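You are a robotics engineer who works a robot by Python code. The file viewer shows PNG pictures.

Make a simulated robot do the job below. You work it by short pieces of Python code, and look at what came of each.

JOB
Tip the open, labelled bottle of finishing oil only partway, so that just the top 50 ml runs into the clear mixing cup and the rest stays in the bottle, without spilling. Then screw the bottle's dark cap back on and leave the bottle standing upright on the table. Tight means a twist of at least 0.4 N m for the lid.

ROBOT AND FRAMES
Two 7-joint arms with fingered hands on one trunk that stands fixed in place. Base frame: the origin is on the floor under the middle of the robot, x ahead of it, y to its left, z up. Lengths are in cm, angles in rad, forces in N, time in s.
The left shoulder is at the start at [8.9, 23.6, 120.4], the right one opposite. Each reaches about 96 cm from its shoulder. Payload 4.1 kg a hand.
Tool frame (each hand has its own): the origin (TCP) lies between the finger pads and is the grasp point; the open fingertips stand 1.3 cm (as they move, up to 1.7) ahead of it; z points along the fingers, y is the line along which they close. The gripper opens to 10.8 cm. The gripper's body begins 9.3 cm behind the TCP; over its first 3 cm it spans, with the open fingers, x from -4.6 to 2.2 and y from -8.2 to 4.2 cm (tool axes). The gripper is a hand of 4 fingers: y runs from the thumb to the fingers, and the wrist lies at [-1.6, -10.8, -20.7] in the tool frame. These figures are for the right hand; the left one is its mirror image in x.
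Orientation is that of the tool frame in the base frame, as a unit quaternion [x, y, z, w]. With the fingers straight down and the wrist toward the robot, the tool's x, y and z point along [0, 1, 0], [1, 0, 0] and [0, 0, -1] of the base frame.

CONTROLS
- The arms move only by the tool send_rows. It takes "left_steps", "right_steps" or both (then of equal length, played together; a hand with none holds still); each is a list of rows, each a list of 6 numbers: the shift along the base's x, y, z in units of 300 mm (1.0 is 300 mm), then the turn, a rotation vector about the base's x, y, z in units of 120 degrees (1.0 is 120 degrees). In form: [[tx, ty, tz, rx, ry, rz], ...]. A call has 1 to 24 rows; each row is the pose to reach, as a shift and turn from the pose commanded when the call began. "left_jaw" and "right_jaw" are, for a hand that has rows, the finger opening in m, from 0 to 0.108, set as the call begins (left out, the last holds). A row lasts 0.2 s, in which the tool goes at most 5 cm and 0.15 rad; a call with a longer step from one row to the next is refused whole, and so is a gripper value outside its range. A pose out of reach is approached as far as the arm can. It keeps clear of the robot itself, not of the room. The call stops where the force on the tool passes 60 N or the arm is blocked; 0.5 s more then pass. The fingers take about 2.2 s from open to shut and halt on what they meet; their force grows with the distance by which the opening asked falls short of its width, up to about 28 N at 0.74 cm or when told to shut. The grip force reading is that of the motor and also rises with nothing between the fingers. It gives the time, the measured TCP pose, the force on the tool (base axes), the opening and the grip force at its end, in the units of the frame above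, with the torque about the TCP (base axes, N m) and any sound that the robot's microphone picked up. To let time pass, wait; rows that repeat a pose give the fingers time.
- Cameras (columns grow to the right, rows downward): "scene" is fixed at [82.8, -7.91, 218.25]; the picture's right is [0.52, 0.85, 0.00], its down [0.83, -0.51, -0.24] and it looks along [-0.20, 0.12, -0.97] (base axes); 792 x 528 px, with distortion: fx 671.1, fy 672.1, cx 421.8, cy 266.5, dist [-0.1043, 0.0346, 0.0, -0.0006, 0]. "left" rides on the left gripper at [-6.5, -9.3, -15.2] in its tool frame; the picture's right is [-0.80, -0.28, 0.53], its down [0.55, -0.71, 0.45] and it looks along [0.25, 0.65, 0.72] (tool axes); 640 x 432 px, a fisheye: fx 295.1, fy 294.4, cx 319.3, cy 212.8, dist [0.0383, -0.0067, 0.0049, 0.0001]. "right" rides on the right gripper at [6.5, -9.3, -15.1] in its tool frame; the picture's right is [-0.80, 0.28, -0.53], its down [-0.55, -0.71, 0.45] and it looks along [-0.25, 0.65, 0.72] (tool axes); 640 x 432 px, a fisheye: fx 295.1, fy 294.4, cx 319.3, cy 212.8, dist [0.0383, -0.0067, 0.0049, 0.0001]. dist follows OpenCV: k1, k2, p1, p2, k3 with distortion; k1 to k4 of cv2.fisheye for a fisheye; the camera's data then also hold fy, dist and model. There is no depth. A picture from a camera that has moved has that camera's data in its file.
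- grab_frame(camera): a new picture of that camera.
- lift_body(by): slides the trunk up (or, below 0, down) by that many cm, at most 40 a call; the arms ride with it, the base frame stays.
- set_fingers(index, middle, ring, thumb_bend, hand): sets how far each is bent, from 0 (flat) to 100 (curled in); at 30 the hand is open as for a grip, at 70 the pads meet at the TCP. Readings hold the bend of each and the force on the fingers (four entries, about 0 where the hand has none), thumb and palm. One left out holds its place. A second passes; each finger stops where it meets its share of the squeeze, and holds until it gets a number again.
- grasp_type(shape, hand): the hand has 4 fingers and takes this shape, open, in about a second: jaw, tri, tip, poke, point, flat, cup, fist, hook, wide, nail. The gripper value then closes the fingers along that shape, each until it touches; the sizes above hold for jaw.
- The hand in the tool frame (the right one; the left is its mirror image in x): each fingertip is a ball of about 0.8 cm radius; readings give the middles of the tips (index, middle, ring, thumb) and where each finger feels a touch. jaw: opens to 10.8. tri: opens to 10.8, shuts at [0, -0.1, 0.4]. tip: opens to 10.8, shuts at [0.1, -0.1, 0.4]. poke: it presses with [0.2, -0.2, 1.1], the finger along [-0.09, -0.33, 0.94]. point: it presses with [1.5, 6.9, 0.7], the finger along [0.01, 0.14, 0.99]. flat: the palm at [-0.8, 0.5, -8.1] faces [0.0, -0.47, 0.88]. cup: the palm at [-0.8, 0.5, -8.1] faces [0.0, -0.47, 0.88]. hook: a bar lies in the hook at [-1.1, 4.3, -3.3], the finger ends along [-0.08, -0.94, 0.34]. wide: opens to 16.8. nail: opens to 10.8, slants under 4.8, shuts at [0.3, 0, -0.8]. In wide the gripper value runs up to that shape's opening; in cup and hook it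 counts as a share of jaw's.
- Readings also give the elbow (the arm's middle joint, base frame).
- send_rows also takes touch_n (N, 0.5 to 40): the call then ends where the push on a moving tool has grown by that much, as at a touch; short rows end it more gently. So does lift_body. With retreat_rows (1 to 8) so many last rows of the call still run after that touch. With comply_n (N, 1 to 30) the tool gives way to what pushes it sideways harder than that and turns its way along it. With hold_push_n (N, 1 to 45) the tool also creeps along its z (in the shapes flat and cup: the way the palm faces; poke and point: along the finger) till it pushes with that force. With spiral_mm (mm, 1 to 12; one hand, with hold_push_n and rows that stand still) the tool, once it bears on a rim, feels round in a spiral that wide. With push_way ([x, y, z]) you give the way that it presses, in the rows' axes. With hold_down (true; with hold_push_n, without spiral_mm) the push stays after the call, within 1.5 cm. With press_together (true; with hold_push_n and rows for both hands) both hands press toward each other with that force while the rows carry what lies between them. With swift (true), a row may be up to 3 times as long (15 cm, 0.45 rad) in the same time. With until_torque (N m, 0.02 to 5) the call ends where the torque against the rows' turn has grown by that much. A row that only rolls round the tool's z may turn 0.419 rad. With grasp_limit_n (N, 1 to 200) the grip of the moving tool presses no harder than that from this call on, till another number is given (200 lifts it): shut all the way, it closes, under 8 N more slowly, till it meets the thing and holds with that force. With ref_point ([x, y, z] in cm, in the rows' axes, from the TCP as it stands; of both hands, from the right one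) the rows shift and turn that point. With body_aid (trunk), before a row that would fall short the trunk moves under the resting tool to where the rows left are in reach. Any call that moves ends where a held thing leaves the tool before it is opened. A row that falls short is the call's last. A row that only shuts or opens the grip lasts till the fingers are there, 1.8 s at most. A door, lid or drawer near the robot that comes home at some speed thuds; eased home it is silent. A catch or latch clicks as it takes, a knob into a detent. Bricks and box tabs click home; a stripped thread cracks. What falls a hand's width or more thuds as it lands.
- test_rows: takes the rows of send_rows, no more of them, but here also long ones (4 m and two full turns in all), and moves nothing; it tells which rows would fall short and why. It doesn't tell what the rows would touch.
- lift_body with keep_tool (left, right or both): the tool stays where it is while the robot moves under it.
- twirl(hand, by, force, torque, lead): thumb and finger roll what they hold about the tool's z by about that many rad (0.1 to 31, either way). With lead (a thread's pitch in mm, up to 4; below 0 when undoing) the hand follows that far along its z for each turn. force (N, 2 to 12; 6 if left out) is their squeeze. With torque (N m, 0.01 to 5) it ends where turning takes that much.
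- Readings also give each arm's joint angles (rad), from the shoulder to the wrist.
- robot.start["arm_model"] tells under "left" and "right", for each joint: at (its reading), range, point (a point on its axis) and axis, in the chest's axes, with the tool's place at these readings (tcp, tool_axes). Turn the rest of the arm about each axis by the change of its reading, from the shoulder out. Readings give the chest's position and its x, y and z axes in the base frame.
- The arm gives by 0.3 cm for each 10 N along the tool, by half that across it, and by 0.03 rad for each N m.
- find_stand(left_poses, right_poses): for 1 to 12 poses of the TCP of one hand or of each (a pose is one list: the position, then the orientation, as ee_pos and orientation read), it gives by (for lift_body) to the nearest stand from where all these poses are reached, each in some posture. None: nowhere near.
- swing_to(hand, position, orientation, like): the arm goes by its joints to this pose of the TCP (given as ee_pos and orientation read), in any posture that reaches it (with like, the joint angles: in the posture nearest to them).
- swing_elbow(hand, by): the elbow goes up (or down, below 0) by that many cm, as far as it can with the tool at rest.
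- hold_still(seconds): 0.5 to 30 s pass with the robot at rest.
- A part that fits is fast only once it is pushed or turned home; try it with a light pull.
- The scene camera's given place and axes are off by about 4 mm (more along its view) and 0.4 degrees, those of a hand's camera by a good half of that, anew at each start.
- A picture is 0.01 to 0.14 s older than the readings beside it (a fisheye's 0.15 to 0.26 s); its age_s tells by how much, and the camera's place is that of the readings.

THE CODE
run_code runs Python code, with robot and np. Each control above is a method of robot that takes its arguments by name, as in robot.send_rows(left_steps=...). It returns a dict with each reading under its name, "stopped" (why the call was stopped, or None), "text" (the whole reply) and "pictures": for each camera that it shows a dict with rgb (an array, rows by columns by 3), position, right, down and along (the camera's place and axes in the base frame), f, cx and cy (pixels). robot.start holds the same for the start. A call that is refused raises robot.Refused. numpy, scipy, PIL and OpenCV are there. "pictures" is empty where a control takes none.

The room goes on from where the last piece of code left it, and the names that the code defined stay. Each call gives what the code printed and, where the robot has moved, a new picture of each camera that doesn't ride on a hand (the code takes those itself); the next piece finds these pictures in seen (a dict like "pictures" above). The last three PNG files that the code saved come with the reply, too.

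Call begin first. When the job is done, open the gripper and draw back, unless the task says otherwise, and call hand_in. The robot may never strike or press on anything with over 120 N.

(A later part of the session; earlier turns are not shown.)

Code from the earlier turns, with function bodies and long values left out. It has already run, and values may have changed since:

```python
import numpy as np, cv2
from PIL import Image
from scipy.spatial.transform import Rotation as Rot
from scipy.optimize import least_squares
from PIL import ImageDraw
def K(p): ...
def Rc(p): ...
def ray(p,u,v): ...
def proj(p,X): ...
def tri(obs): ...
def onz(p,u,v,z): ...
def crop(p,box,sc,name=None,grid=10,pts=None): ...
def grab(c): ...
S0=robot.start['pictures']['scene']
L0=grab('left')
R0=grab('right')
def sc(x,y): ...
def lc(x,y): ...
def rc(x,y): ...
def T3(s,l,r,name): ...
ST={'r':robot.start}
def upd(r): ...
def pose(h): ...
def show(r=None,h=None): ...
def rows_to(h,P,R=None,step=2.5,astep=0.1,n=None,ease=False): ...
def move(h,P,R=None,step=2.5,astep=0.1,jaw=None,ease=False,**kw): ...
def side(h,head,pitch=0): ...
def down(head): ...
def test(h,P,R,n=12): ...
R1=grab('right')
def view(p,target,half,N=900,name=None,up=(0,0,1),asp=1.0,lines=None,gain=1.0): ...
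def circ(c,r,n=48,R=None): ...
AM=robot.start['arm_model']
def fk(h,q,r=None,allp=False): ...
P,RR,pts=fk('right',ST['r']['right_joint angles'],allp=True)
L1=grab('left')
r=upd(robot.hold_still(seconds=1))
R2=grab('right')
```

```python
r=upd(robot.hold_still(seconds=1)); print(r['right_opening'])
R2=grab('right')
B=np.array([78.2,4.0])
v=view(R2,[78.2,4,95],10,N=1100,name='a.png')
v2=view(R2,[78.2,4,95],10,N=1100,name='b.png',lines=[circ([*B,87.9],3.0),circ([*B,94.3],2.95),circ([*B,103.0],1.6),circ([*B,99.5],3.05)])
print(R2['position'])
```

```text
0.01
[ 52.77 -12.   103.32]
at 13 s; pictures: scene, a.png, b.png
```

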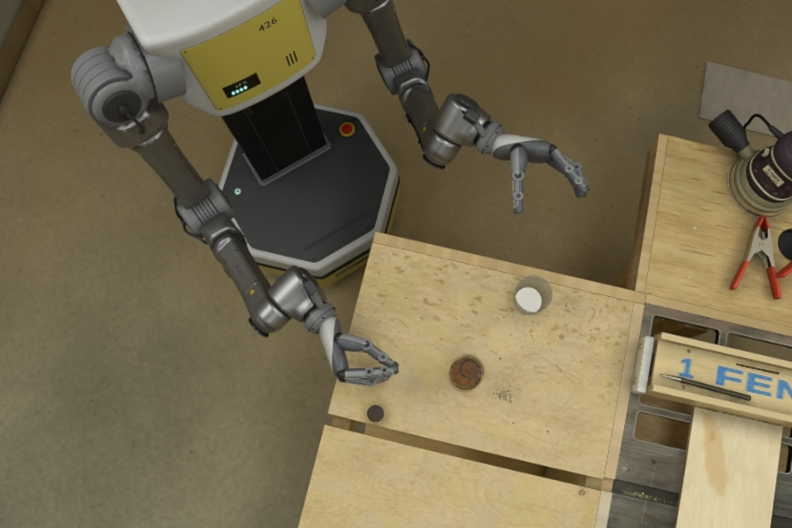

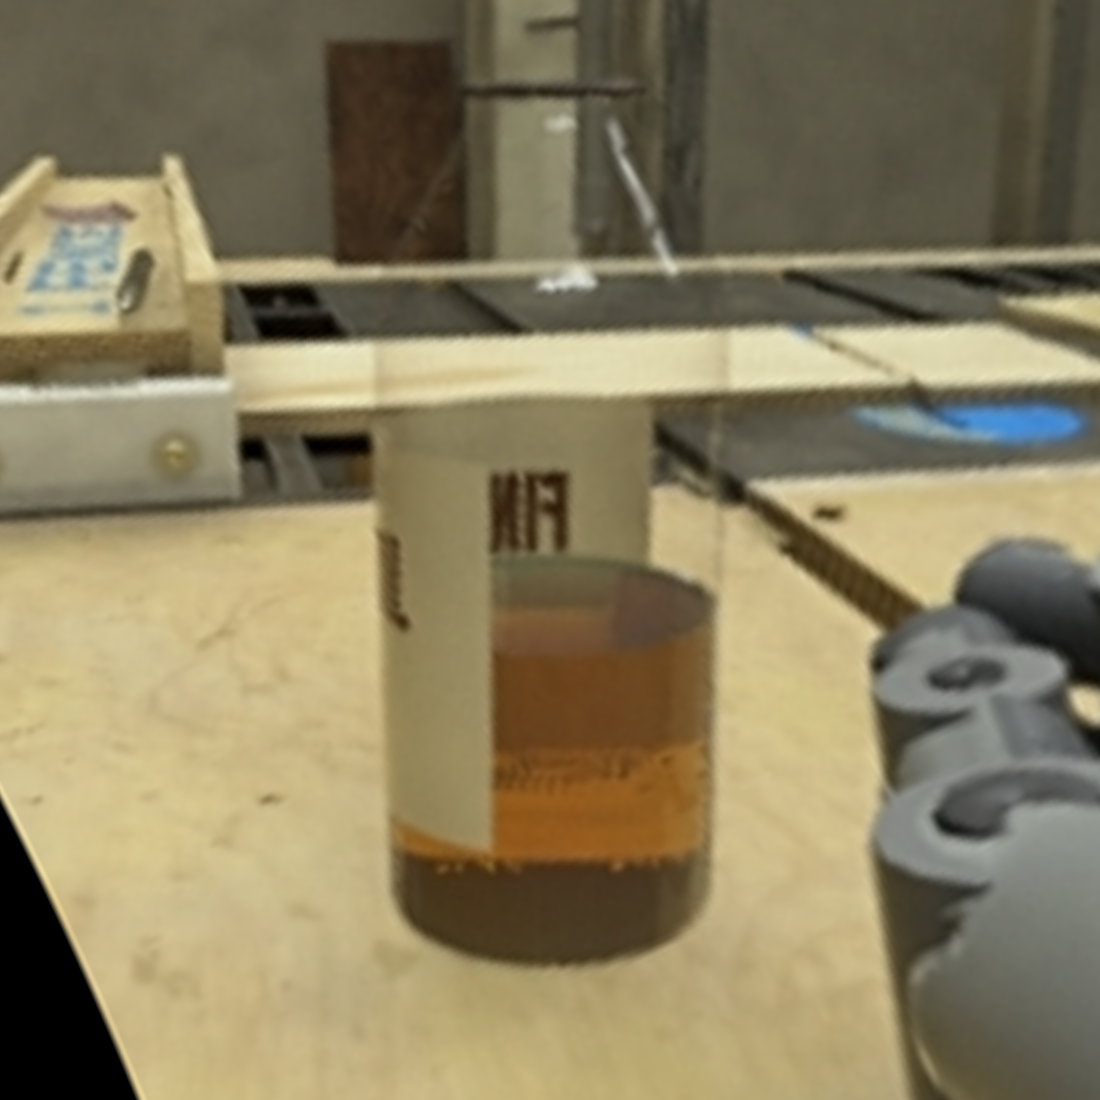

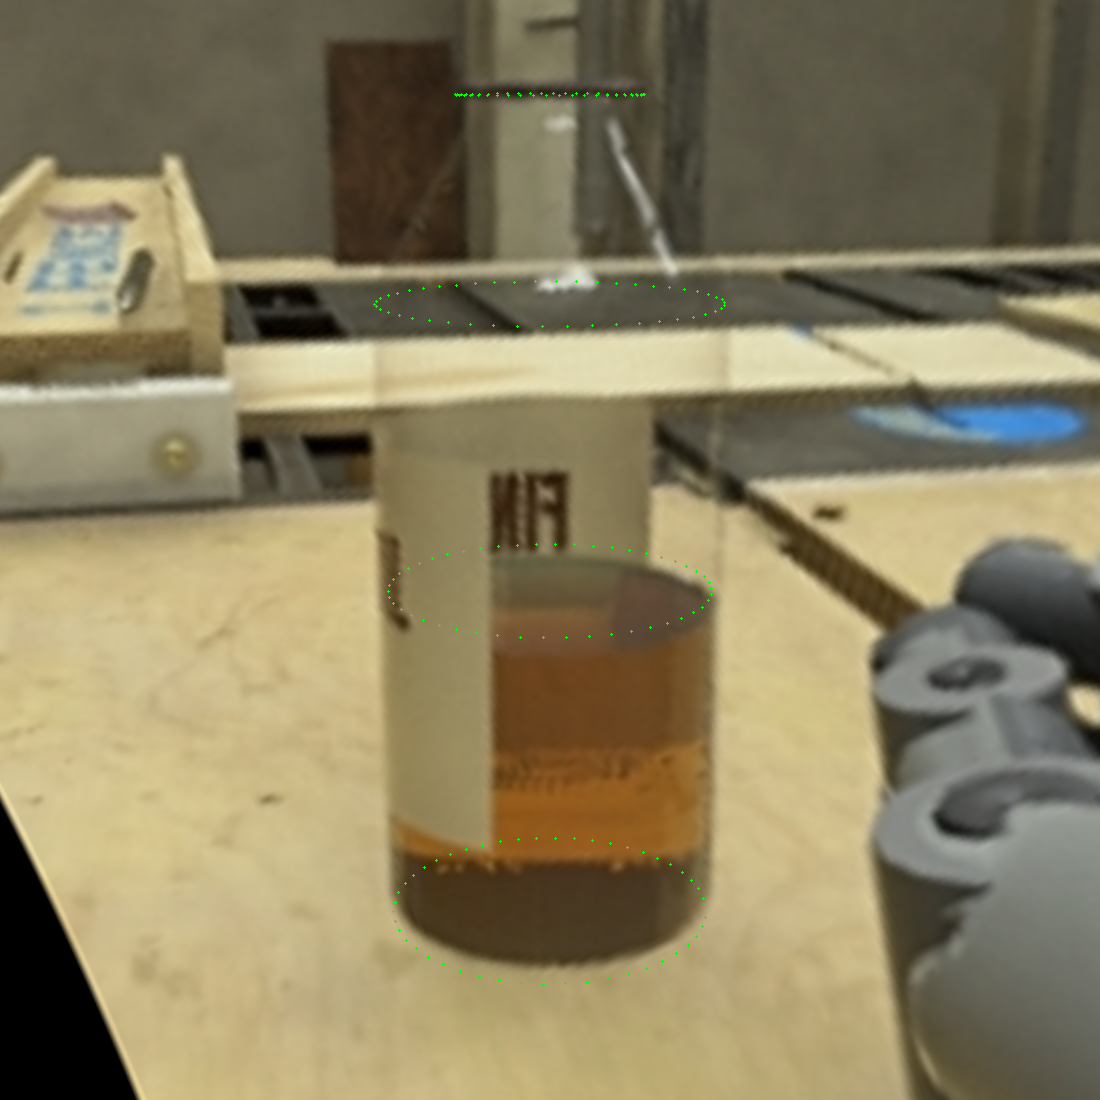

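```python
def ik(h,P,R,q0,dz=0,w=0.02):
    r=dict(ST['r']); r['chest position']=np.array(r['chest position'])+[0,0,dz]
    lo,hi=np.array(AM[h]['range']).T; q0=np.clip(q0,lo+1e-3,hi-1e-3)
    def f(q):
        p,RR=fk(h,q,r); return np.r_[(p-P)/5,(RR*R.inv()).as_rotvec()*4,w*(q-q0)]
    s=least_squares(f,q0,bounds=(lo,hi)); p,RR,pts=fk(h,s.x,r,True)
    return s.x,np.linalg.norm(p-P),pts
H=52
Rg=side('right',H); 
ax=np.array([np.cos(np.radians(H-35)),np.sin(np.radians(H-35)),0])
for dz in [0,8,14]:
    q=np.array([0.6,0.5,-0.3,1.5,0.3,-0.5,1.3])
    for P,R in [([70,-7,106],Rg),([79,5,96.5],Rg),([75,15,98.5],Rot.from_rotvec(-ax*np.radians(85))*Rg)]:
        q,e,pts=ik('right',np.array(P,float),R,q,dz); print(dz,q.round(2),round(e,2),pts[3:6].round(0).tolist())
# bottle volume model
def bottle_r(h,Ri=3.0,rm=1.5,hs=11.4,Ht=14.8): return np.where(h<hs,Ri,Ri+(rm-Ri)*(h-hs)/(Ht-hs))
def retained(t,Ri=3.0,rm=1.5,hs=11.4,Ht=14.8):
    t=np.radians(t);h=np.linspace(0,Ht,600);r=bottle_r(h,Ri,rm,hs,Ht)
    d=rm-(Ht-h)/np.tan(t)
    d=np.clip(d/r,-1,1);A=r*r*(np.arccos(d)-d*np.sqrt(1-d*d));return np.trapezoid(A,h) if hasattr(np,'trapezoid') else np.trapz(A,h)
print([(t,round(retained(t),1)) for t in range(74,91)])
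```

```text
0 [ 0.33 -0.1  -0.21  1.99 -0.09 -0.74  1.62] 0.0 [[22.0, -18.0, 84.0], [31.0, -15.0, 89.0], [49.0, -17.0, 104.0]]
0 [ 0.5  -0.4  -0.01  1.35 -0.28 -0.27  1.52] 0.0 [[25.0, -7.0, 89.0], [35.0, -4.0, 89.0], [58.0, -5.0, 95.0]]
0 [ 0.56 -0.28 -0.43  1.3  -0.96 -0.47  1.02] 0.0 [[27.0, -10.0, 89.0], [36.0, -3.0, 89.0], [53.0, 6.0, 101.0]]
8 [ 0.21 -0.15 -0.19  1.87 -0.03 -0.53  1.5 ] 0.0 [[18.0, -17.0, 91.0], [28.0, -15.0, 94.0], [49.0, -17.0, 104.0]]
8 [ 0.48 -0.4   0.05  1.18 -0.15 -0.07  1.37] 0.0 [[24.0, -8.0, 97.0], [34.0, -4.0, 95.0], [58.0, -5.0, 95.0]]
8 [ 0.54 -0.18 -0.5   1.11 -1.39 -0.39  1.6 ] 0.0 [[28.0, -14.0, 96.0], [36.0, -7.0, 94.0], [53.0, 6.0, 101.0]]
14 [ 0.16 -0.16 -0.17  1.76  0.05 -0.37  1.4 ] 0.0 [[16.0, -17.0, 97.0], [27.0, -14.0, 97.0], [49.0, -17.0, 104.0]]
14 [ 0.49 -0.36  0.04  1.03  0.12  0.07  1.15] 0.0 [[25.0, -9.0, 103.0], [35.0, -5.0, 99.0], [58.0, -5.0, 95.0]]
14 [ 0.65 -0.02 -0.81  0.96 -1.44 -0.57  2.04] 0.0 [[31.0, -18.0, 104.0], [39.0, -12.0, 99.0], [53.0, 6.0, 101.0]]
[(74, np.float64(245.2)), (75, np.float64(234.9)), (76, np.float64(224.3)), (77, np.float64(213.3)), (78, np.float64(202.2)), (79, np.float64(190.9)), (80, np.float64(179.5)), (81, np.float64(168.1)), (82, np.float64(156.7)), (83, np.float64(145.3)), (84, np.float64(134.0)), (85, np.float64(122.8)), (86, np.float64(111.8)), (87, np.float64(101.0)), (88, np.float64(90.4)), (89, np.float64(80.1)), (90, np.float64(70.1))]
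at 13 s; pictures: none, as the robot has not moved
```

```python
Rg=side('right',52,10)
r=move('right',[62,-16,106],side('right',48),step=2.5)
r=move('right',[58,-24,118],side('right',48),step=2.5)
q,e,pts=ik('right',np.array([58,-24,118.]),Rg,np.array([0.6,0.7,-0.3,2.0,0.3,-0.8,1.3]));print(q.round(2),e,pts.round(0))
r=upd(robot.swing_to(hand='right',position=[58,-24,118],orientation=list(Rg.as_quat()),like=list(q)))
show(r,'right')
```

```text
right at [ 62.1  -15.95 106.  ] err 0.11 ang 0.009 stop None F [-0.4, 0.7, -0.9]
right at [ 58.12 -24.21 118.03] err 0.24 ang 0.009 stop None F [0.0, 0.1, 0.3]
[ 0.3   1.02 -0.24  2.51  0.25 -1.03  2.38] 0.005046272619849268 [[  7. -17. 119.]
 [  8. -24. 119.]
 [ 10. -34. 114.]
 [ 19. -56. 101.]
 [ 26. -48. 105.]
 [ 37. -34. 120.]
 [ 42. -32. 119.]]
t 22.6 stopped None
right {'ee_pos': [57.98, -24.17, 117.95], 'orientation': [0.688, 0.337, 0.577, -0.282], 'wrist_force': [-0.2, -0.4, 0.2], 'ft_torque': [-0.03, -0.02, 0.01], 'opening': 0.01, 'gripper_force': 28.2, 'shape': 'jaw', 'bend': [68.0, 74.0, 71.0, 77.0], 'finger forces': [0.0, 0.2, 0.1, 0.0, 0.0, 0.1], 'fingertips': [[1.04, 0.64, 0.56], [-0.99, -0.67, -0.07], [-2.62, 0.46, -0.02], [0.21, 0.34, -0.03]], 'joint angles': [0.346, 1.346, -0.447, 2.487, 0.054, -0.862, 2.794], 'elbow': [17.03, -60.33, 111.51]}
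at 23 s; pictures: scene
```

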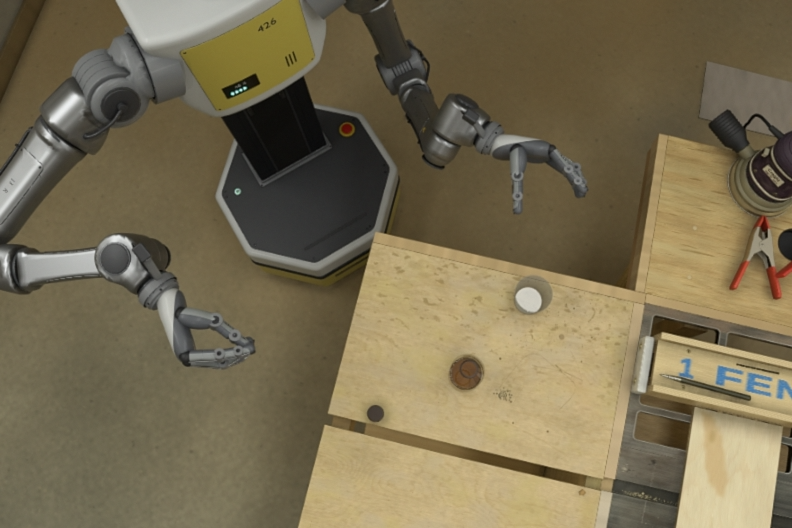

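```python
def camrel(p,h,r):
    P=np.array(r[h+'_ee_pos']);R=Rot.from_quat(r[h+'_orientation']).as_matrix()
    return R.T@(p['position']-P), Rc(p)@R
CR={'left':camrel(L0,'left',robot.start),'right':camrel(R0,'right',robot.start)}
def vcam(h,P,R):
    o,A=CR[h];M=R.as_matrix();p=dict(L0 if h=='left' else R0);p['position']=np.array(P)+M@o;B_=A@M.T
    p['right'],p['down'],p['along']=B_;return p
def fore(h,head,pitch,roll):
    s=1 if h=='right' else -1
    R=side(h,head+s*27.5);a=np.radians(head);f=np.array([np.cos(a),np.sin(a),0]);l=np.array([-np.sin(a),np.cos(a),0])
    return Rot.from_rotvec(l*np.radians(pitch))*Rot.from_rotvec(f*np.radians(roll))*R
def at_cam(h,C,R): return np.array(C)-R.apply(CR[h][0])
for head,pitch,roll in [(0,0,90),(0,10,90),(5,10,70),(5,0,110),(10,10,90)]:
    R=fore('left',head,pitch,roll);P=at_cam('left',[58,32,96],R);c=vcam('left',P,R)
    q,e,pts=ik('left',P,R,np.array(ST['r']['left_joint angles'])+[0,0,0,0,0,0,-0.0])
    print(head,pitch,roll,P.round(1),proj(c,[[72.4,22.8,88],[72.4,22.8,95],[72.4,22.8,99],[78,4,95]]).round(0).tolist(),q.round(2),round(e,2),pts[3:6].round(0).tolist())
    print('   tips',(P+R.apply([[0,-7,0],[0,-5,0],[0,7.8,0]])).round(1).tolist())
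```

```text
0 0 90 [75.7 38.7 97.1] [[640.0, 264.0], [576.0, 148.0], [528.0, 85.0], [670.0, 57.0]] [ 0.27  0.53 -0.05  1.48 -1.22 -0.08  1.75] 0.0 [[20.0, 42.0, 88.0], [31.0, 43.0, 87.0], [52.0, 40.0, 97.0]]
   tips [[72.5, 38.7, 90.8], [73.4, 38.7, 92.6], [79.3, 38.7, 104.0]]
0 10 90 [75.6 38.7 94. ] [[608.0, 222.0], [547.0, 107.0], [500.0, 44.0], [645.0, 25.0]] [ 0.33  0.85 -0.47  1.53 -0.82 -0.37  1.75] 0.0 [[21.0, 51.0, 96.0], [32.0, 49.0, 93.0], [53.0, 40.0, 98.0]]
   tips [[71.3, 38.7, 88.4], [72.6, 38.7, 90.0], [80.3, 38.7, 100.2]]
5 10 70 [74.5 40.1 91.7] [[625.0, 290.0], [612.0, 154.0], [589.0, 74.0], [741.0, 114.0]] [ 0.25  0.7  -0.33  1.53 -0.8  -0.44  1.89] 0.0 [[19.0, 47.0, 91.0], [30.0, 46.0, 89.0], [51.0, 40.0, 95.0]]
   tips [[70.6, 37.6, 86.5], [71.7, 38.3, 88.0], [79.0, 42.9, 97.4]]
5 0 110 [75.1 39.4 99.3] [[653.0, 159.0], [550.0, 75.0], [482.0, 35.0], [601.0, -46.0]] [ 0.34  0.87 -0.44  1.58 -1.06 -0.44  1.6 ] 0.0 [[21.0, 51.0, 96.0], [32.0, 50.0, 94.0], [52.0, 39.0, 100.0]]
   tips [[71.7, 41.3, 93.4], [72.7, 40.7, 95.1], [78.9, 37.4, 105.8]]
10 10 90 [74.2 41.6 94. ] [[656.0, 199.0], [593.0, 75.0], [542.0, 9.0], [698.0, -13.0]] [ 0.3   0.83 -0.45  1.6  -0.74 -0.58  1.63] 0.0 [[20.0, 50.0, 95.0], [31.0, 49.0, 92.0], [51.0, 39.0, 98.0]]
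   tips [[70.0, 40.9, 88.4], [71.2, 41.1, 90.0], [78.8, 42.4, 100.2]]
at 23 s; pictures: none, as the robot has not moved
```

```python
# hand model as spheres (right hand; left mirrored in x)
HS=np.array([[0,0,0,2.0],[-2,1.5,-1,2.2],[-1,3,-4,3.2],[-1,2.5,-7,3.8],[0,-3,-3.5,2.0],[-0.5,-3,-7,3],[-1.3,-2,-10,4],[-1.6,-5,-13,4],[-1.6,-7.6,-16.3,4.5],[-1.6,-10.8,-20.7,5.5],[6.5,-9.3,-15.1,2.5]])
def hs(h,P,R):
    a=HS[:,:3]*([-1,1,1] if h=='left' else 1); return np.array(P)+R.apply(a),HS[:,3]
def dtable(X):
    d1=np.maximum((X[:,1]-(1.023*X[:,0]-41.6))/1.43,(49-X[:,0]-X[:,1])/1.414)
    d2=(124-X[:,0]-X[:,1])/1.414
    d=np.maximum(np.minimum(d1,d2),0);return np.hypot(d,np.maximum(X[:,2]-88,0))
CUP=np.array([72.4,22.8])
def dcyl(X,c,r,top): return np.hypot(np.maximum(np.hypot(*(X[:,:2]-c).T)-r,0),np.maximum(X[:,2]-top,0))
res=[]
rng=np.random.default_rng(0)
tg=np.vstack([circ([*CUP,88],3,8),circ([*CUP,95],3.6,8),[[*CUP,99]]])
for i in range(30000):
    az=rng.uniform(105,165);D=rng.uniform(11,19);z=rng.uniform(90,96)
    C=np.array([CUP[0]+D*np.cos(np.radians(az)),CUP[1]+D*np.sin(np.radians(az)),z])
    hd,pt,ro=rng.uniform(-50,30),rng.uniform(-30,70),rng.uniform(0,150)
    R=fore('left',hd,pt,ro);P=at_cam('left',C,R)
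    uv=proj(vcam('left',P,R),tg)
    if uv[:,0].min()<365 or uv[:,0].max()>610 or uv[:,1].min()<25 or uv[:,1].max()>410: continue
    X,rr=hs('left',P,R)
    c=min((dtable(X)-rr).min(),(dcyl(X,CUP,3.6,102)-rr).min()-1)
    if c<2: continue
    res.append((D,az,z,hd,pt,ro,c))
res=np.array(res);res=res[np.argsort(res[:,0])];print(len(res))
for a in res[:25]:
    D,az,z,hd,pt,ro,c=a
    C=np.array([CUP[0]+D*np.cos(np.radians(az)),CUP[1]+D*np.sin(np.radians(az)),z]);R=fore('left',hd,pt,ro);P=at_cam('left',C,R)
    q,e,pts=ik('left',P,R,np.array([0.3,0.85,-0.45,1.6,-0.8,-0.5,1.7]))
    print(a.round(1),P.round(0),q.round(1),round(e,1),pts[[3,5]].round(0).tolist())
```

```text
120
[ 11.9 162.2  91.5  -6.   -8.1  80.    2.2] [79. 31. 94.] [ 0.6  0.9 -0.8  1.2 -1.6 -0.7  2.9] 0.0 [[28.0, 50.0, 99.0], [56.0, 35.0, 90.0]]
[ 12.  141.2  94.1 -21.   10.8  93.2   2. ] [82. 30. 92.] [ 0.5  0.6 -0.4  1.2 -0.7  0.2  1.4] 0.0 [[28.0, 44.0, 94.0], [61.0, 40.0, 97.0]]
[ 12.4 161.5  93.9  -5.6  -1.8  78.2   2.7] [79. 32. 94.] [ 0.4  0.2  0.1  1.4 -0.8  0.1  1.3] 0.0 [[24.0, 31.0, 85.0], [56.0, 36.0, 93.0]]
[ 12.8 120.7  90.5 -44.8  -6.   92.7   2.2] [83. 26. 94.] [ 0.7  0.5 -0.4  0.7 -0.3  0.9  1. ] 0.0 [[35.0, 38.0, 96.0], [68.0, 44.0, 91.0]]
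[ 1.37e+01  1.18e+02  9.57e+01 -4.38e+01 -1.00e-01  7.08e+01  3.50e+00] [83. 27. 94.] [ 0.7  0.6 -0.4  0.8 -0.3  0.8  1.4] 0.0 [[34.0, 40.0, 97.0], [67.0, 45.0, 94.0]]
[ 13.8 139.6  90.4 -29.2 -15.2  89.8   2.4] [80. 29. 96.] [ 0.5  0.4 -0.1  1.1 -0.4  0.7  0.9] 0.0 [[28.0, 36.0, 89.0], [61.0, 42.0, 90.0]]
[ 13.9 133.8  91.4 -33.2 -12.5  81.4   3.1] [81. 29. 95.] [ 0.5  0.4 -0.1  1.  -0.3  0.7  1.1] 0.0 [[30.0, 37.0, 91.0], [63.0, 43.0, 90.0]]
[ 14.  159.6  90.1  -8.1 -19.4  74.1   2.7] [77. 32. 95.] [ 0.6  0.9 -1.   1.3 -1.6 -1.   3. ] 0.6 [[28.0, 50.0, 101.0], [55.0, 35.0, 88.0]]
[ 14.1 131.5  91.4 -36.2 -14.8  73.9   2.5] [81. 29. 95.] [ 0.6  0.4 -0.2  0.9 -0.3  0.8  1.1] 0.0 [[31.0, 37.0, 92.0], [64.0, 43.0, 89.0]]
[ 14.1 142.   95.  -25.3   0.3  76.7   3. ] [80. 30. 94.] [ 0.4  0.5 -0.2  1.2 -0.5  0.3  1.4] 0.0 [[26.0, 41.0, 90.0], [60.0, 41.0, 94.0]]
[ 14.2 160.9  95.   -3.8   7.   92.8   2.7] [77. 33. 94.] [ 0.4  0.7 -0.4  1.5 -0.9 -0.3  1.7] 0.0 [[23.0, 47.0, 93.0], [54.0, 36.0, 97.0]]
[ 14.5 141.8  93.6 -22.1  -1.8  78.5   2.7] [80. 31. 94.] [ 0.4  0.5 -0.1  1.2 -0.5  0.3  1.3] 0.0 [[26.0, 39.0, 89.0], [59.0, 42.0, 93.0]]
[ 14.5 161.9  91.6  -3.4  -7.7  88.1   3.2] [76. 33. 95.] [ 0.5  0.9 -0.7  1.4 -1.6 -0.7  2.6] 0.0 [[25.0, 51.0, 99.0], [53.0, 36.0, 92.0]]
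[ 14.6 132.1  90.6 -39.8 -13.2  80.7   2.1] [80. 28. 95.] [ 0.6  0.5 -0.2  0.9 -0.3  0.8  1.1] 0.0 [[31.0, 38.0, 92.0], [64.0, 44.0, 89.0]]
[ 14.8 120.6  94.7 -46.7   8.2  83.7   2.1] [82. 27. 93.] [ 0.7  0.6 -0.5  0.8 -0.4  0.8  1.4] 0.0 [[34.0, 42.0, 98.0], [67.0, 45.0, 96.0]]
[ 14.8 137.4  94.3 -28.    1.1  76.2   2.5] [80. 30. 93.] [ 0.5  0.5 -0.2  1.2 -0.5  0.4  1.4] 0.0 [[27.0, 41.0, 91.0], [60.0, 43.0, 93.0]]
[ 15.  162.6  95.6   1.6  18.4 100.2   2.1] [75. 34. 92.] [ 0.5  0.9 -0.8  1.7 -0.5 -0.6  1.4] 0.0 [[24.0, 52.0, 100.0], [53.0, 35.0, 100.0]]
[ 15.  160.7  93.5  -1.6  -5.4  69.9   2.7] [76. 34. 94.] [ 0.4  0.9 -0.7  1.4 -1.5 -0.6  2.8] 0.0 [[23.0, 50.0, 96.0], [53.0, 36.0, 91.0]]
[ 15.  153.5  93.4  -4.1   9.5  94.5   2.1] [77. 35. 92.] [ 0.4  0.7 -0.4  1.4 -0.9 -0.2  1.7] 0.0 [[22.0, 48.0, 93.0], [54.0, 38.0, 96.0]]
[ 15.4 139.1  95.1 -31.6   5.6  87.8   2.2] [79. 29. 94.] [ 0.5  0.6 -0.3  1.2 -0.6  0.4  1.4] 0.0 [[27.0, 44.0, 94.0], [60.0, 43.0, 96.0]]
[ 15.5 137.4  95.5 -25.8  11.8  94.5   3.2] [80. 31. 93.] [ 0.5  0.7 -0.4  1.2 -0.7  0.3  1.4] 0.0 [[27.0, 47.0, 96.0], [60.0, 43.0, 98.0]]
[ 15.5 120.8  91.6 -49.2  -6.5  89.9   2.6] [81. 27. 95.] [ 0.7  0.6 -0.4  0.7 -0.3  1.   1.1] 0.0 [[34.0, 40.0, 97.0], [67.0, 46.0, 92.0]]
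[ 15.6 124.6  93.8 -31.5   6.  108.4   3.1] [82. 31. 95.] [ 0.6  0.7 -0.3  1.1 -0.6  0.5  1.1] 0.0 [[30.0, 44.0, 96.0], [63.0, 45.0, 98.0]]
[ 15.6 139.5  95.7 -19.5  16.7 105.    2.9] [79. 33. 93.] [ 0.5  0.9 -0.6  1.3 -0.8  0.1  1.5] 0.0 [[27.0, 50.0, 99.0], [59.0, 42.0, 100.0]]
[ 15.6 158.3  92.6 -10.7  -6.2  80.9   3. ] [76. 32. 95.] [ 0.3  0.2  0.1  1.4 -0.7  0.2  1.1] 0.0 [[22.0, 33.0, 85.0], [54.0, 38.0, 92.0]]
at 23 s; pictures: none, as the robot has not moved
```

```python
RL=fore('left',-6,2,92); PL=at_cam('left',[57.5,30.2,94.3],RL); print(PL, proj(vcam('left',PL,RL),tg).round(0).T)
X,rr=hs('left',PL,RL);print((dtable(X)-rr).round(1),(dcyl(X,CUP,3.6,102)-rr).round(1))
r=move('left',PL+[-4,1,9],RL,step=2,astep=0.1,jaw=0.005)
show(r,'left')
L2=grab('left'); crop(L2,(0,0,640,432),2,'left.png',grid=40)
```

```text
[75.813292   34.93518472 94.96622945] [[541. 522. 526. 559. 601. 616. 601. 571. 477. 450. 444. 472. 522. 547.
  538. 510. 448.]
 [257. 279. 294. 289. 261. 233. 226. 236. 167. 186. 189. 164. 124. 106.
  116. 141.  93.]]
[ 5.   6.7  8.5  9.3  4.7  6.6  8.7 10.3 12.1 14.7  8.5] [ 7.   8.7  6.5  6.1  7.1  7.4  8.  10.6 13.  16.3 10.6]
left at [ 71.76  36.11 104.02] err 0.19 ang 0.006 stop None F [-0.4, 0.1, -1.3]
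t 26.7 stopped None
left {'ee_pos': [71.76, 36.11, 104.02], 'orientation': [0.648, 0.573, 0.346, 0.364], 'wrist_force': [-0.4, 0.1, -1.3], 'ft_torque': [0.02, -0.02, 0.0], 'opening': 0.64, 'gripper_force': 0.0, 'shape': 'jaw', 'bend': [69.0, 68.0, 68.0, 68.0], 'finger forces': [0.0, 0.1, 0.1, 0.0, 0.0, 0.0], 'fingertips': [[-0.85, 1.0, 0.39], [0.96, 1.0, 0.42], [2.81, 1.07, -0.03], [-0.12, -1.14, 0.3]], 'joint angles': [0.284, 0.979, -0.401, 1.787, -0.791, -0.386, 1.737], 'elbow': [18.74, 54.37, 99.04]}
at 27 s; pictures: scene, left.png
```

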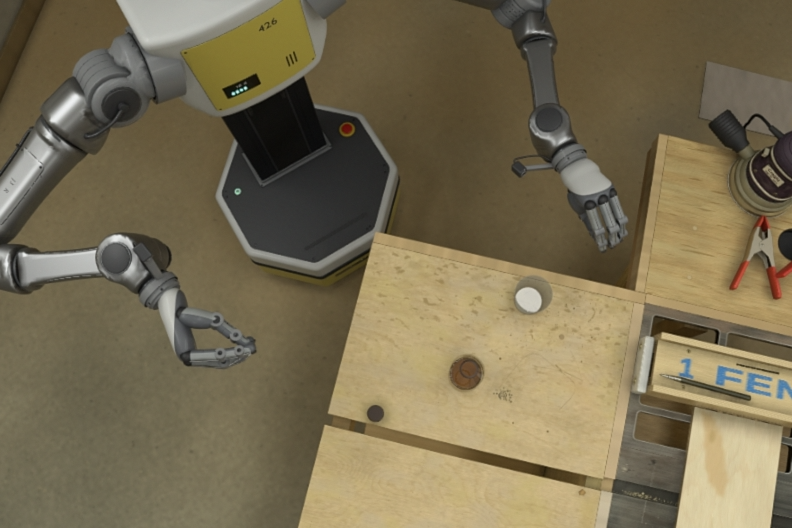

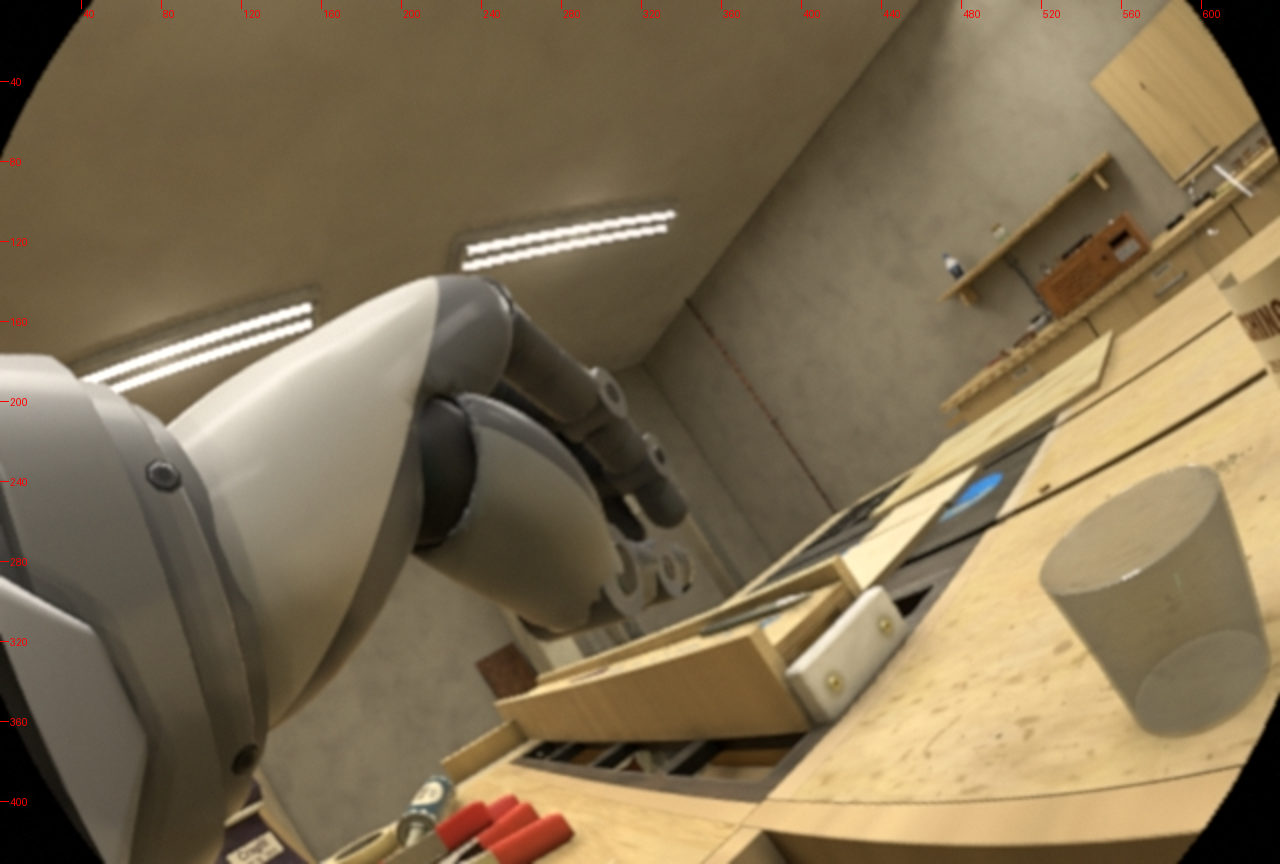

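```python
r=move('left',PL+[-1,0.5,0],RL,step=1.5)
r=upd(robot.hold_still(seconds=1))
show(r,'left')
L3=grab('left'); print(L3['position'])
v2=view(L2,[*CUP,91.5],6,N=1000,name='a.png')
v3=view(L3,[*CUP,91.5],6,N=1000,name='b.png')
```

```text
left at [74.98 35.45 94.81] err 0.23 ang 0.003 stop None F [0.5, -0.3, -0.4]
t 29.6 stopped None
left {'ee_pos': [74.98, 35.47, 94.82], 'orientation': [0.648, 0.57, 0.349, 0.365], 'wrist_force': [-0.6, 0.0, 0.0], 'mean force': [0.16, 0.0, -0.21], 'ft_torque': [-0.01, 0.0, 0.0], 'opening': 0.64, 'gripper_force': 0.1, 'shape': 'jaw', 'bend': [69.0, 68.0, 68.0, 68.0], 'finger forces': [0.1, 0.0, 0.1, 0.0, 0.0, 0.0], 'fingertips': [[-0.85, 1.0, 0.39], [0.96, 1.0, 0.42], [2.81, 1.07, -0.03], [-0.12, -1.14, 0.3]], 'joint angles': [0.239, 0.503, -0.049, 1.501, -1.236, 0.031, 1.717], 'elbow': [19.57, 41.68, 87.3]}
[56.65 30.82 93.95]
at 30 s; pictures: scene, a.png, b.png
```

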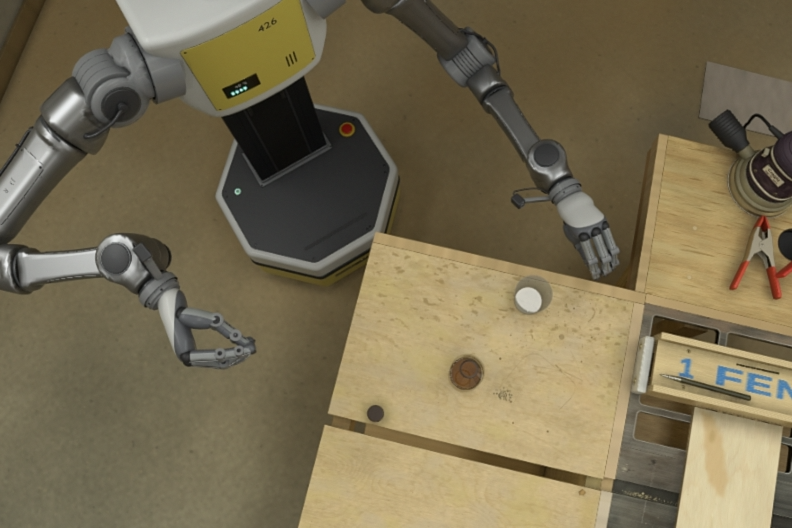

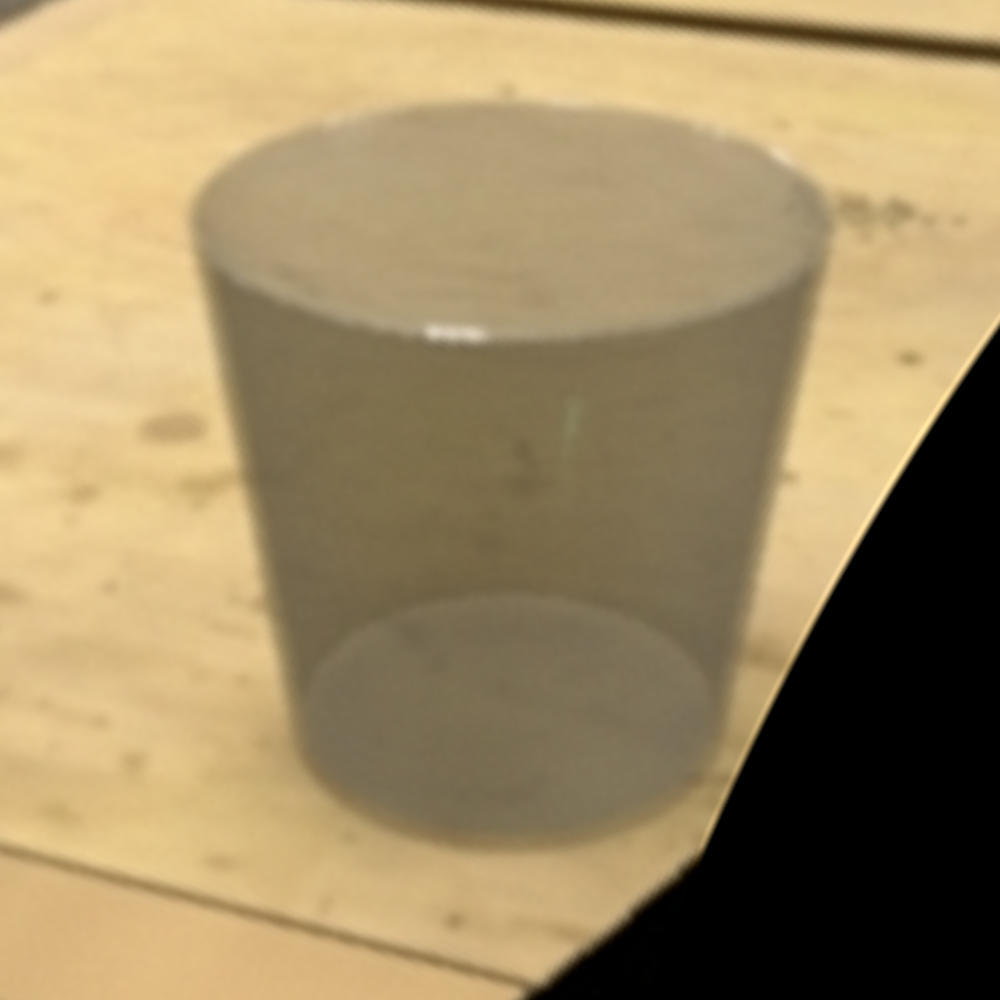

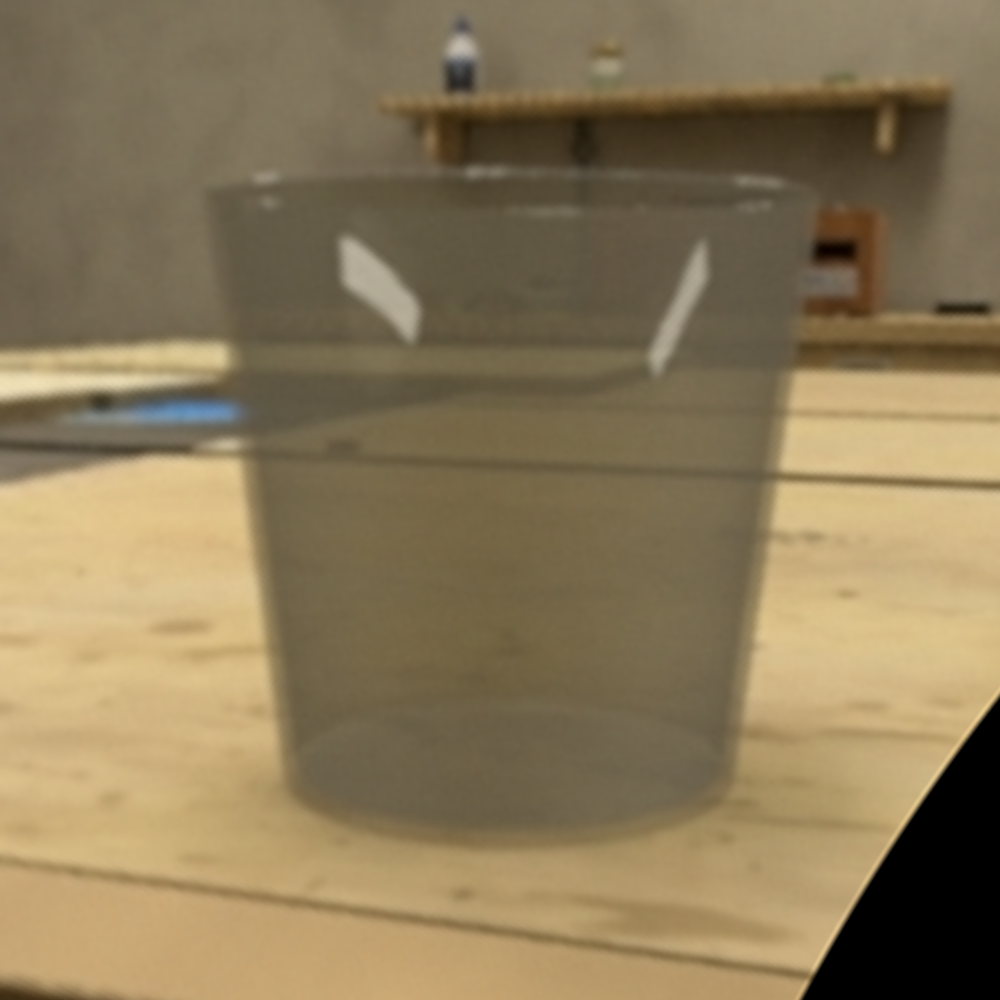

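```python
def ext(v,c,r):
    q=proj(v,circ(c,r,360));return np.array([q[:,0].min(),q[:,0].max(),q[:,1].min(),q[:,1].max()])
def f(x):
    cx,cy,zt,rt,zi,ri,zb,rb=x
    return np.r_[ext(v2,[cx,cy,zt],rt)-[188,834,98,344],ext(v3,[cx,cy,zt],rt)-[205,818,166,213],
      ext(v2,[cx,cy,zi],ri)-[303,718,593,836],ext(v3,[cx,cy,zi],ri)-[290,728,701,832],
      (ext(v2,[cx,cy,zb],rb)-[294,728,0,852])[[0,1,3]],(ext(v3,[cx,cy,zb],rb)-[282,738,0,847])[[0,1,3]]]
s=least_squares(f,[72.4,22.8,95,3.5,88.2,2.6,88,2.7]);print(s.x.round(3),s.fun.round(0))
cx,cy,zt,rt,zi,ri,zb,rb=s.x;cupx=s.x.copy()
sl=(rt-rb)/(zt-zb)
def cupvol(h): r2=ri+sl*h; return np.pi*h/3*(ri*ri+ri*r2+r2*r2)
print(sl,[(h,round(cupvol(h),1)) for h in np.arange(1.6,2.6,.1).round(1)])
CUPf=np.array([cx,cy])
print(onz(S0,*sc(968,268),zt),onz(R0,*rc(172,147),zt),onz(L0,*lc(210,876),zt))
```

```text
[72.699 22.513 95.122  3.605 88.21   2.699 88.097  2.823] [ 1.  1.  3. -6. -3.  1.  4. -2. -1.  1.  1.  3.  3. -1. -4. -0. -1.  0.
  1.  1. -1. -1.]
0.11128007580970628 [(np.float64(1.6), np.float64(39.1)), (np.float64(1.7), np.float64(41.7)), (np.float64(1.8), np.float64(44.3)), (np.float64(1.9), np.float64(47.0)), (np.float64(2.0), np.float64(49.6)), (np.float64(2.1), np.float64(52.3)), (np.float64(2.2), np.float64(55.0)), (np.float64(2.3), np.float64(57.8)), (np.float64(2.4), np.float64(60.5)), (np.float64(2.5), np.float64(63.3))]
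[72.49469075 22.88637067 95.12203884] [72.07363552 22.48807617 95.12203884] [72.36246887 22.61913849 95.12203884]
at 30 s; pictures: none, as the robot has not moved
```

```python
zg=Rg.apply([0,0,1]); zh=np.array([np.cos(np.radians(52)),np.sin(np.radians(52)),0])
PG=np.array([78.2,4.0,95.7])+1.0*zh
r=move('right',PG-13*zh+[0,0,8],Rg,step=3,jaw=0.108)
r=move('right',PG-10*zh+[0,0,1.5],Rg,step=2)
r=upd(robot.hold_still(seconds=1))
show(r,'right')
R3=grab('right'); crop(R3,(0,0,640,432),2,'right.png',grid=40)
v=view(R3,[78.2,4,95],10,N=1100,name='b.png',lines=[circ([*B,88.1],3.1),circ([*B,94.05],3.0),circ([*B,103.1],1.55)])
```

```text
right at [ 70.82  -5.19 103.84] err 0.3 ang 0.004 stop None F [0.7, -0.9, -0.1]
right at [72.52 -3.08 97.07] err 0.19 ang 0.004 stop None F [-0.1, -0.5, -0.1]
t 34.3 stopped None
right {'ee_pos': [72.52, -3.1, 97.06], 'orientation': [0.69, 0.334, 0.577, -0.281], 'wrist_force': [0.2, -0.4, 1.3], 'mean force': [0.15, 0.17, 0.07], 'ft_torque': [-0.02, 0.01, -0.04], 'opening': 10.3, 'gripper_force': 0.0, 'shape': 'jaw', 'bend': [31.0, 30.0, 30.0, 32.0], 'finger forces': [0.1, 0.0, 0.0, 0.0, 0.0, 0.1], 'fingertips': [[0.92, 6.12, 0.41], [-0.89, 6.24, 0.39], [-2.8, 6.24, -0.06], [-0.69, -6.11, 0.22]], 'joint angles': [0.508, 0.419, -0.764, 1.751, -0.478, -0.771, 2.583], 'elbow': [28.62, -35.88, 89.26]}
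at 34 s; pictures: scene, right.png, b.png
```

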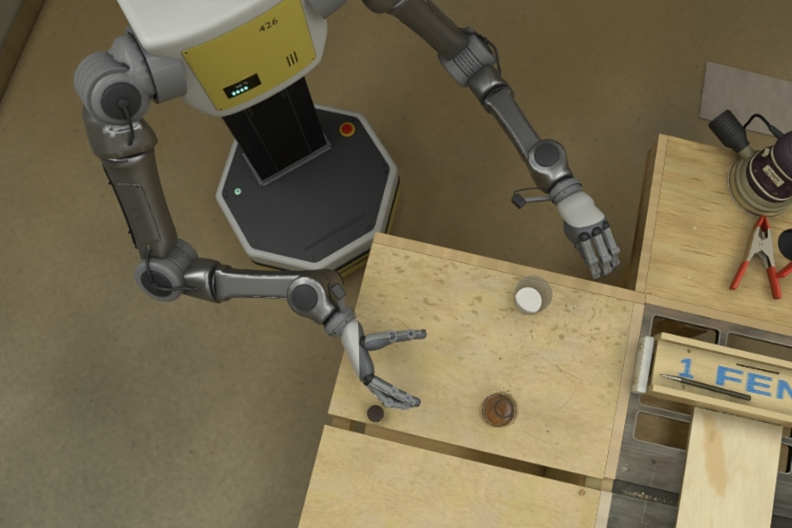

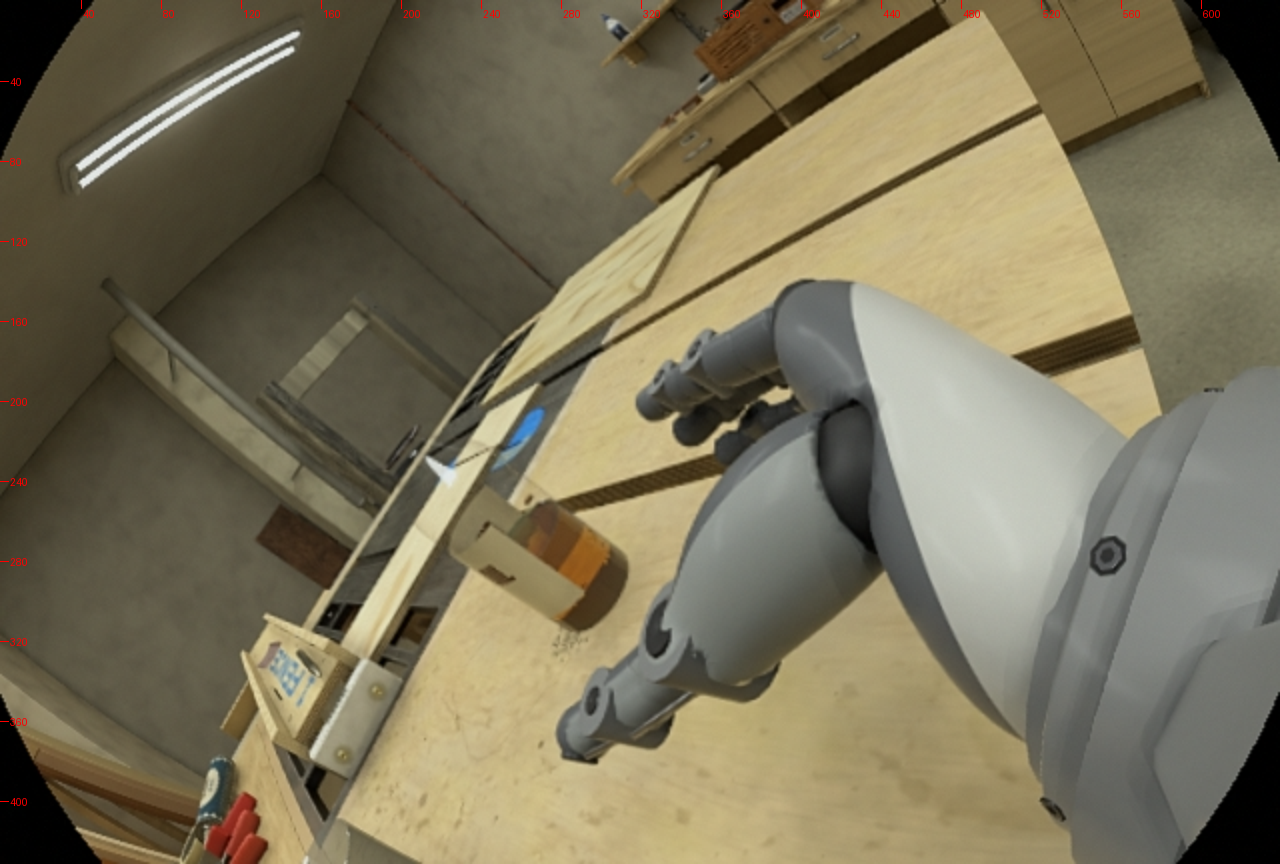

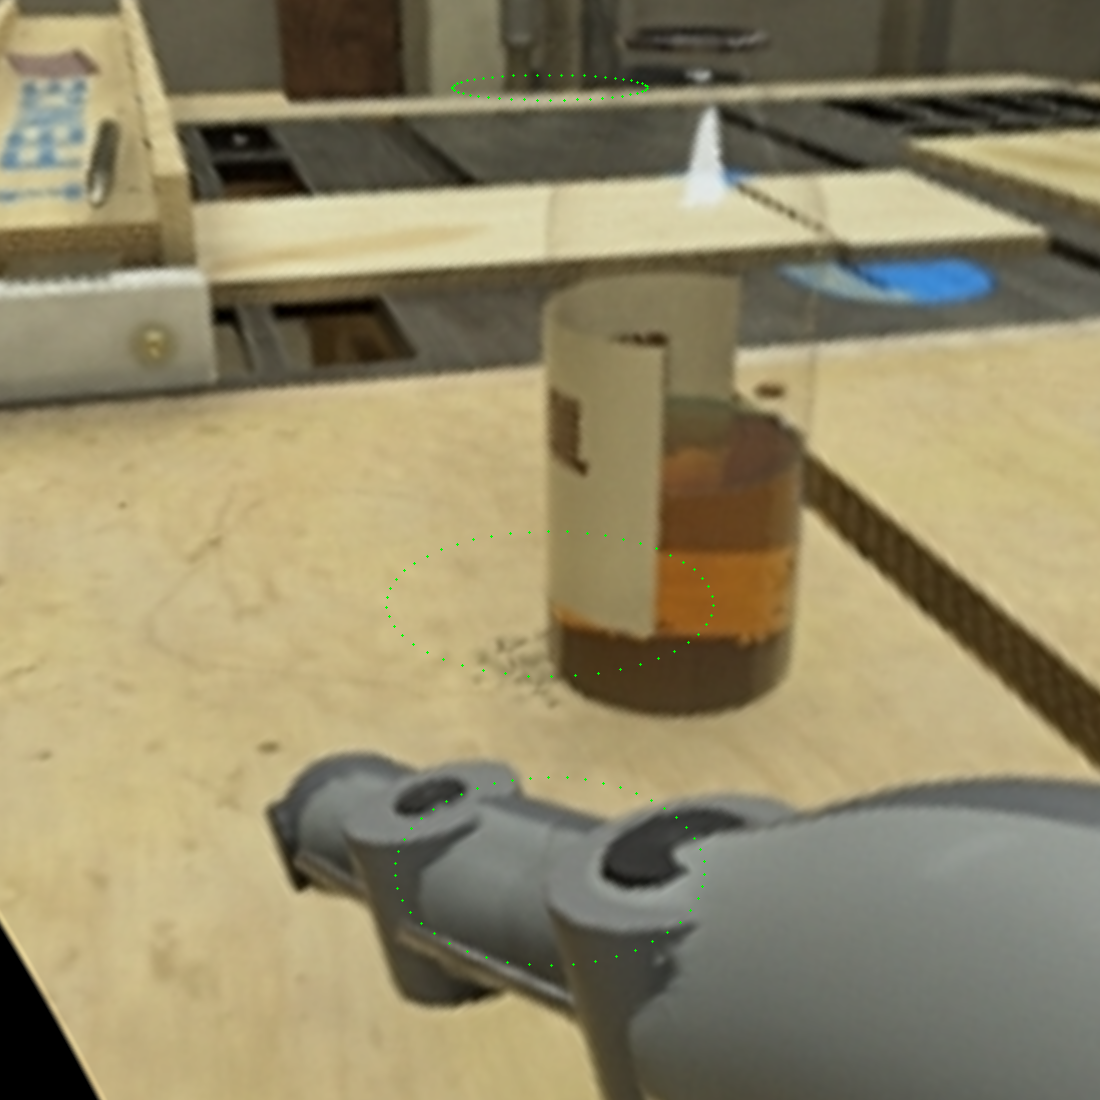

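```python
print(ST['r']['text'])
S1=seen['scene']
r=upd(robot.hold_still(seconds=3)); print(r['text'][-400:])
S2=grab('scene');R4=grab('right')
crop(S2,(420,330,560,450),8,'a.png')
crop(R4,(180,190,340,340),7,'right.png')
print(np.abs(S1['rgb'][380:440,470:530].astype(int)-S2['rgb'][380:440,470:530]).mean(),np.abs(S1['rgb'][380:440,400:460].astype(int)-S2['rgb'][380:440,400:460]).mean())
```

```text
clock: 34.3
left_ee_pos: [74.94, 35.5, 94.88]
left_orientation: [0.648, 0.57, 0.349, 0.365]
left_wrist_force: [-0.3, -0.2, 0.4]
left_mean force: [0.17, -0.12, -0.14]
left_ft_torque: [0.02, -0.01, 0.02]
left_opening: 0.64
left_gripper_force: 0.0
left_shape: jaw
left_bend: [69.0, 68.0, 68.0, 68.0]
left_finger forces: [0.0, 0.0, 0.1, 0.1, 0.1, 0.1]
left_fingertips: [[-0.85, 1.0, 0.39], [0.96, 1.0, 0.42], [2.81, 1.07, -0.03], [-0.12, -1.14, 0.3]]
left_joint angles: [0.237, 0.504, -0.051, 1.503, -1.236, 0.03, 1.719]
left_elbow: [19.41, 41.86, 87.68]
right_ee_pos: [72.52, -3.1, 97.06]
right_orientation: [0.69, 0.334, 0.577, -0.281]
right_wrist_force: [0.2, -0.4, 1.3]
right_mean force: [0.15, 0.17, 0.07]
right_ft_torque: [-0.02, 0.01, -0.04]
right_opening: 10.3
right_gripper_force: 0.0
right_shape: jaw
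right_bend: [31.0, 30.0, 30.0, 32.0]
right_finger forces: [0.1, 0.0, 0.0, 0.0, 0.0, 0.1]
right_fingertips: [[0.92, 6.12, 0.41], [-0.89, 6.24, 0.39], [-2.8, 6.24, -0.06], [-0.69, -6.11, 0.22]]
right_joint angles: [0.508, 0.419, -0.764, 1.751, -0.478, -0.771, 2.583]
right_elbow: [28.62, -35.88, 89.26]
trunk travel left (down, up): [-70.0, 24.0]
chest position: [0.42, 0.14, 119.37]
chest axes: [[1.0, 0.0, -0.0036], [0.0, 1.0, -0.0008], [0.0036, 0.0008, 1.0]]
0.1, 0.1, 0.0, 0.0, 0.0, 0.1]
right_fingertips: [[0.92, 6.12, 0.41], [-0.89, 6.24, 0.39], [-2.8, 6.24, -0.06], [-0.69, -6.11, 0.22]]
right_joint angles: [0.506, 0.419, -0.764, 1.751, -0.478, -0.771, 2.583]
right_elbow: [28.62, -35.88, 89.26]
trunk travel left (down, up): [-70.0, 24.0]
chest position: [0.42, 0.14, 119.37]
chest axes: [[1.0, 0.0, -0.0036], [0.0, 1.0, -0.0008], [0.0036, 0.0008, 1.0]]
6.85212962962963 0.8187962962962962
at 37 s; pictures: scene, a.png, right.png
```

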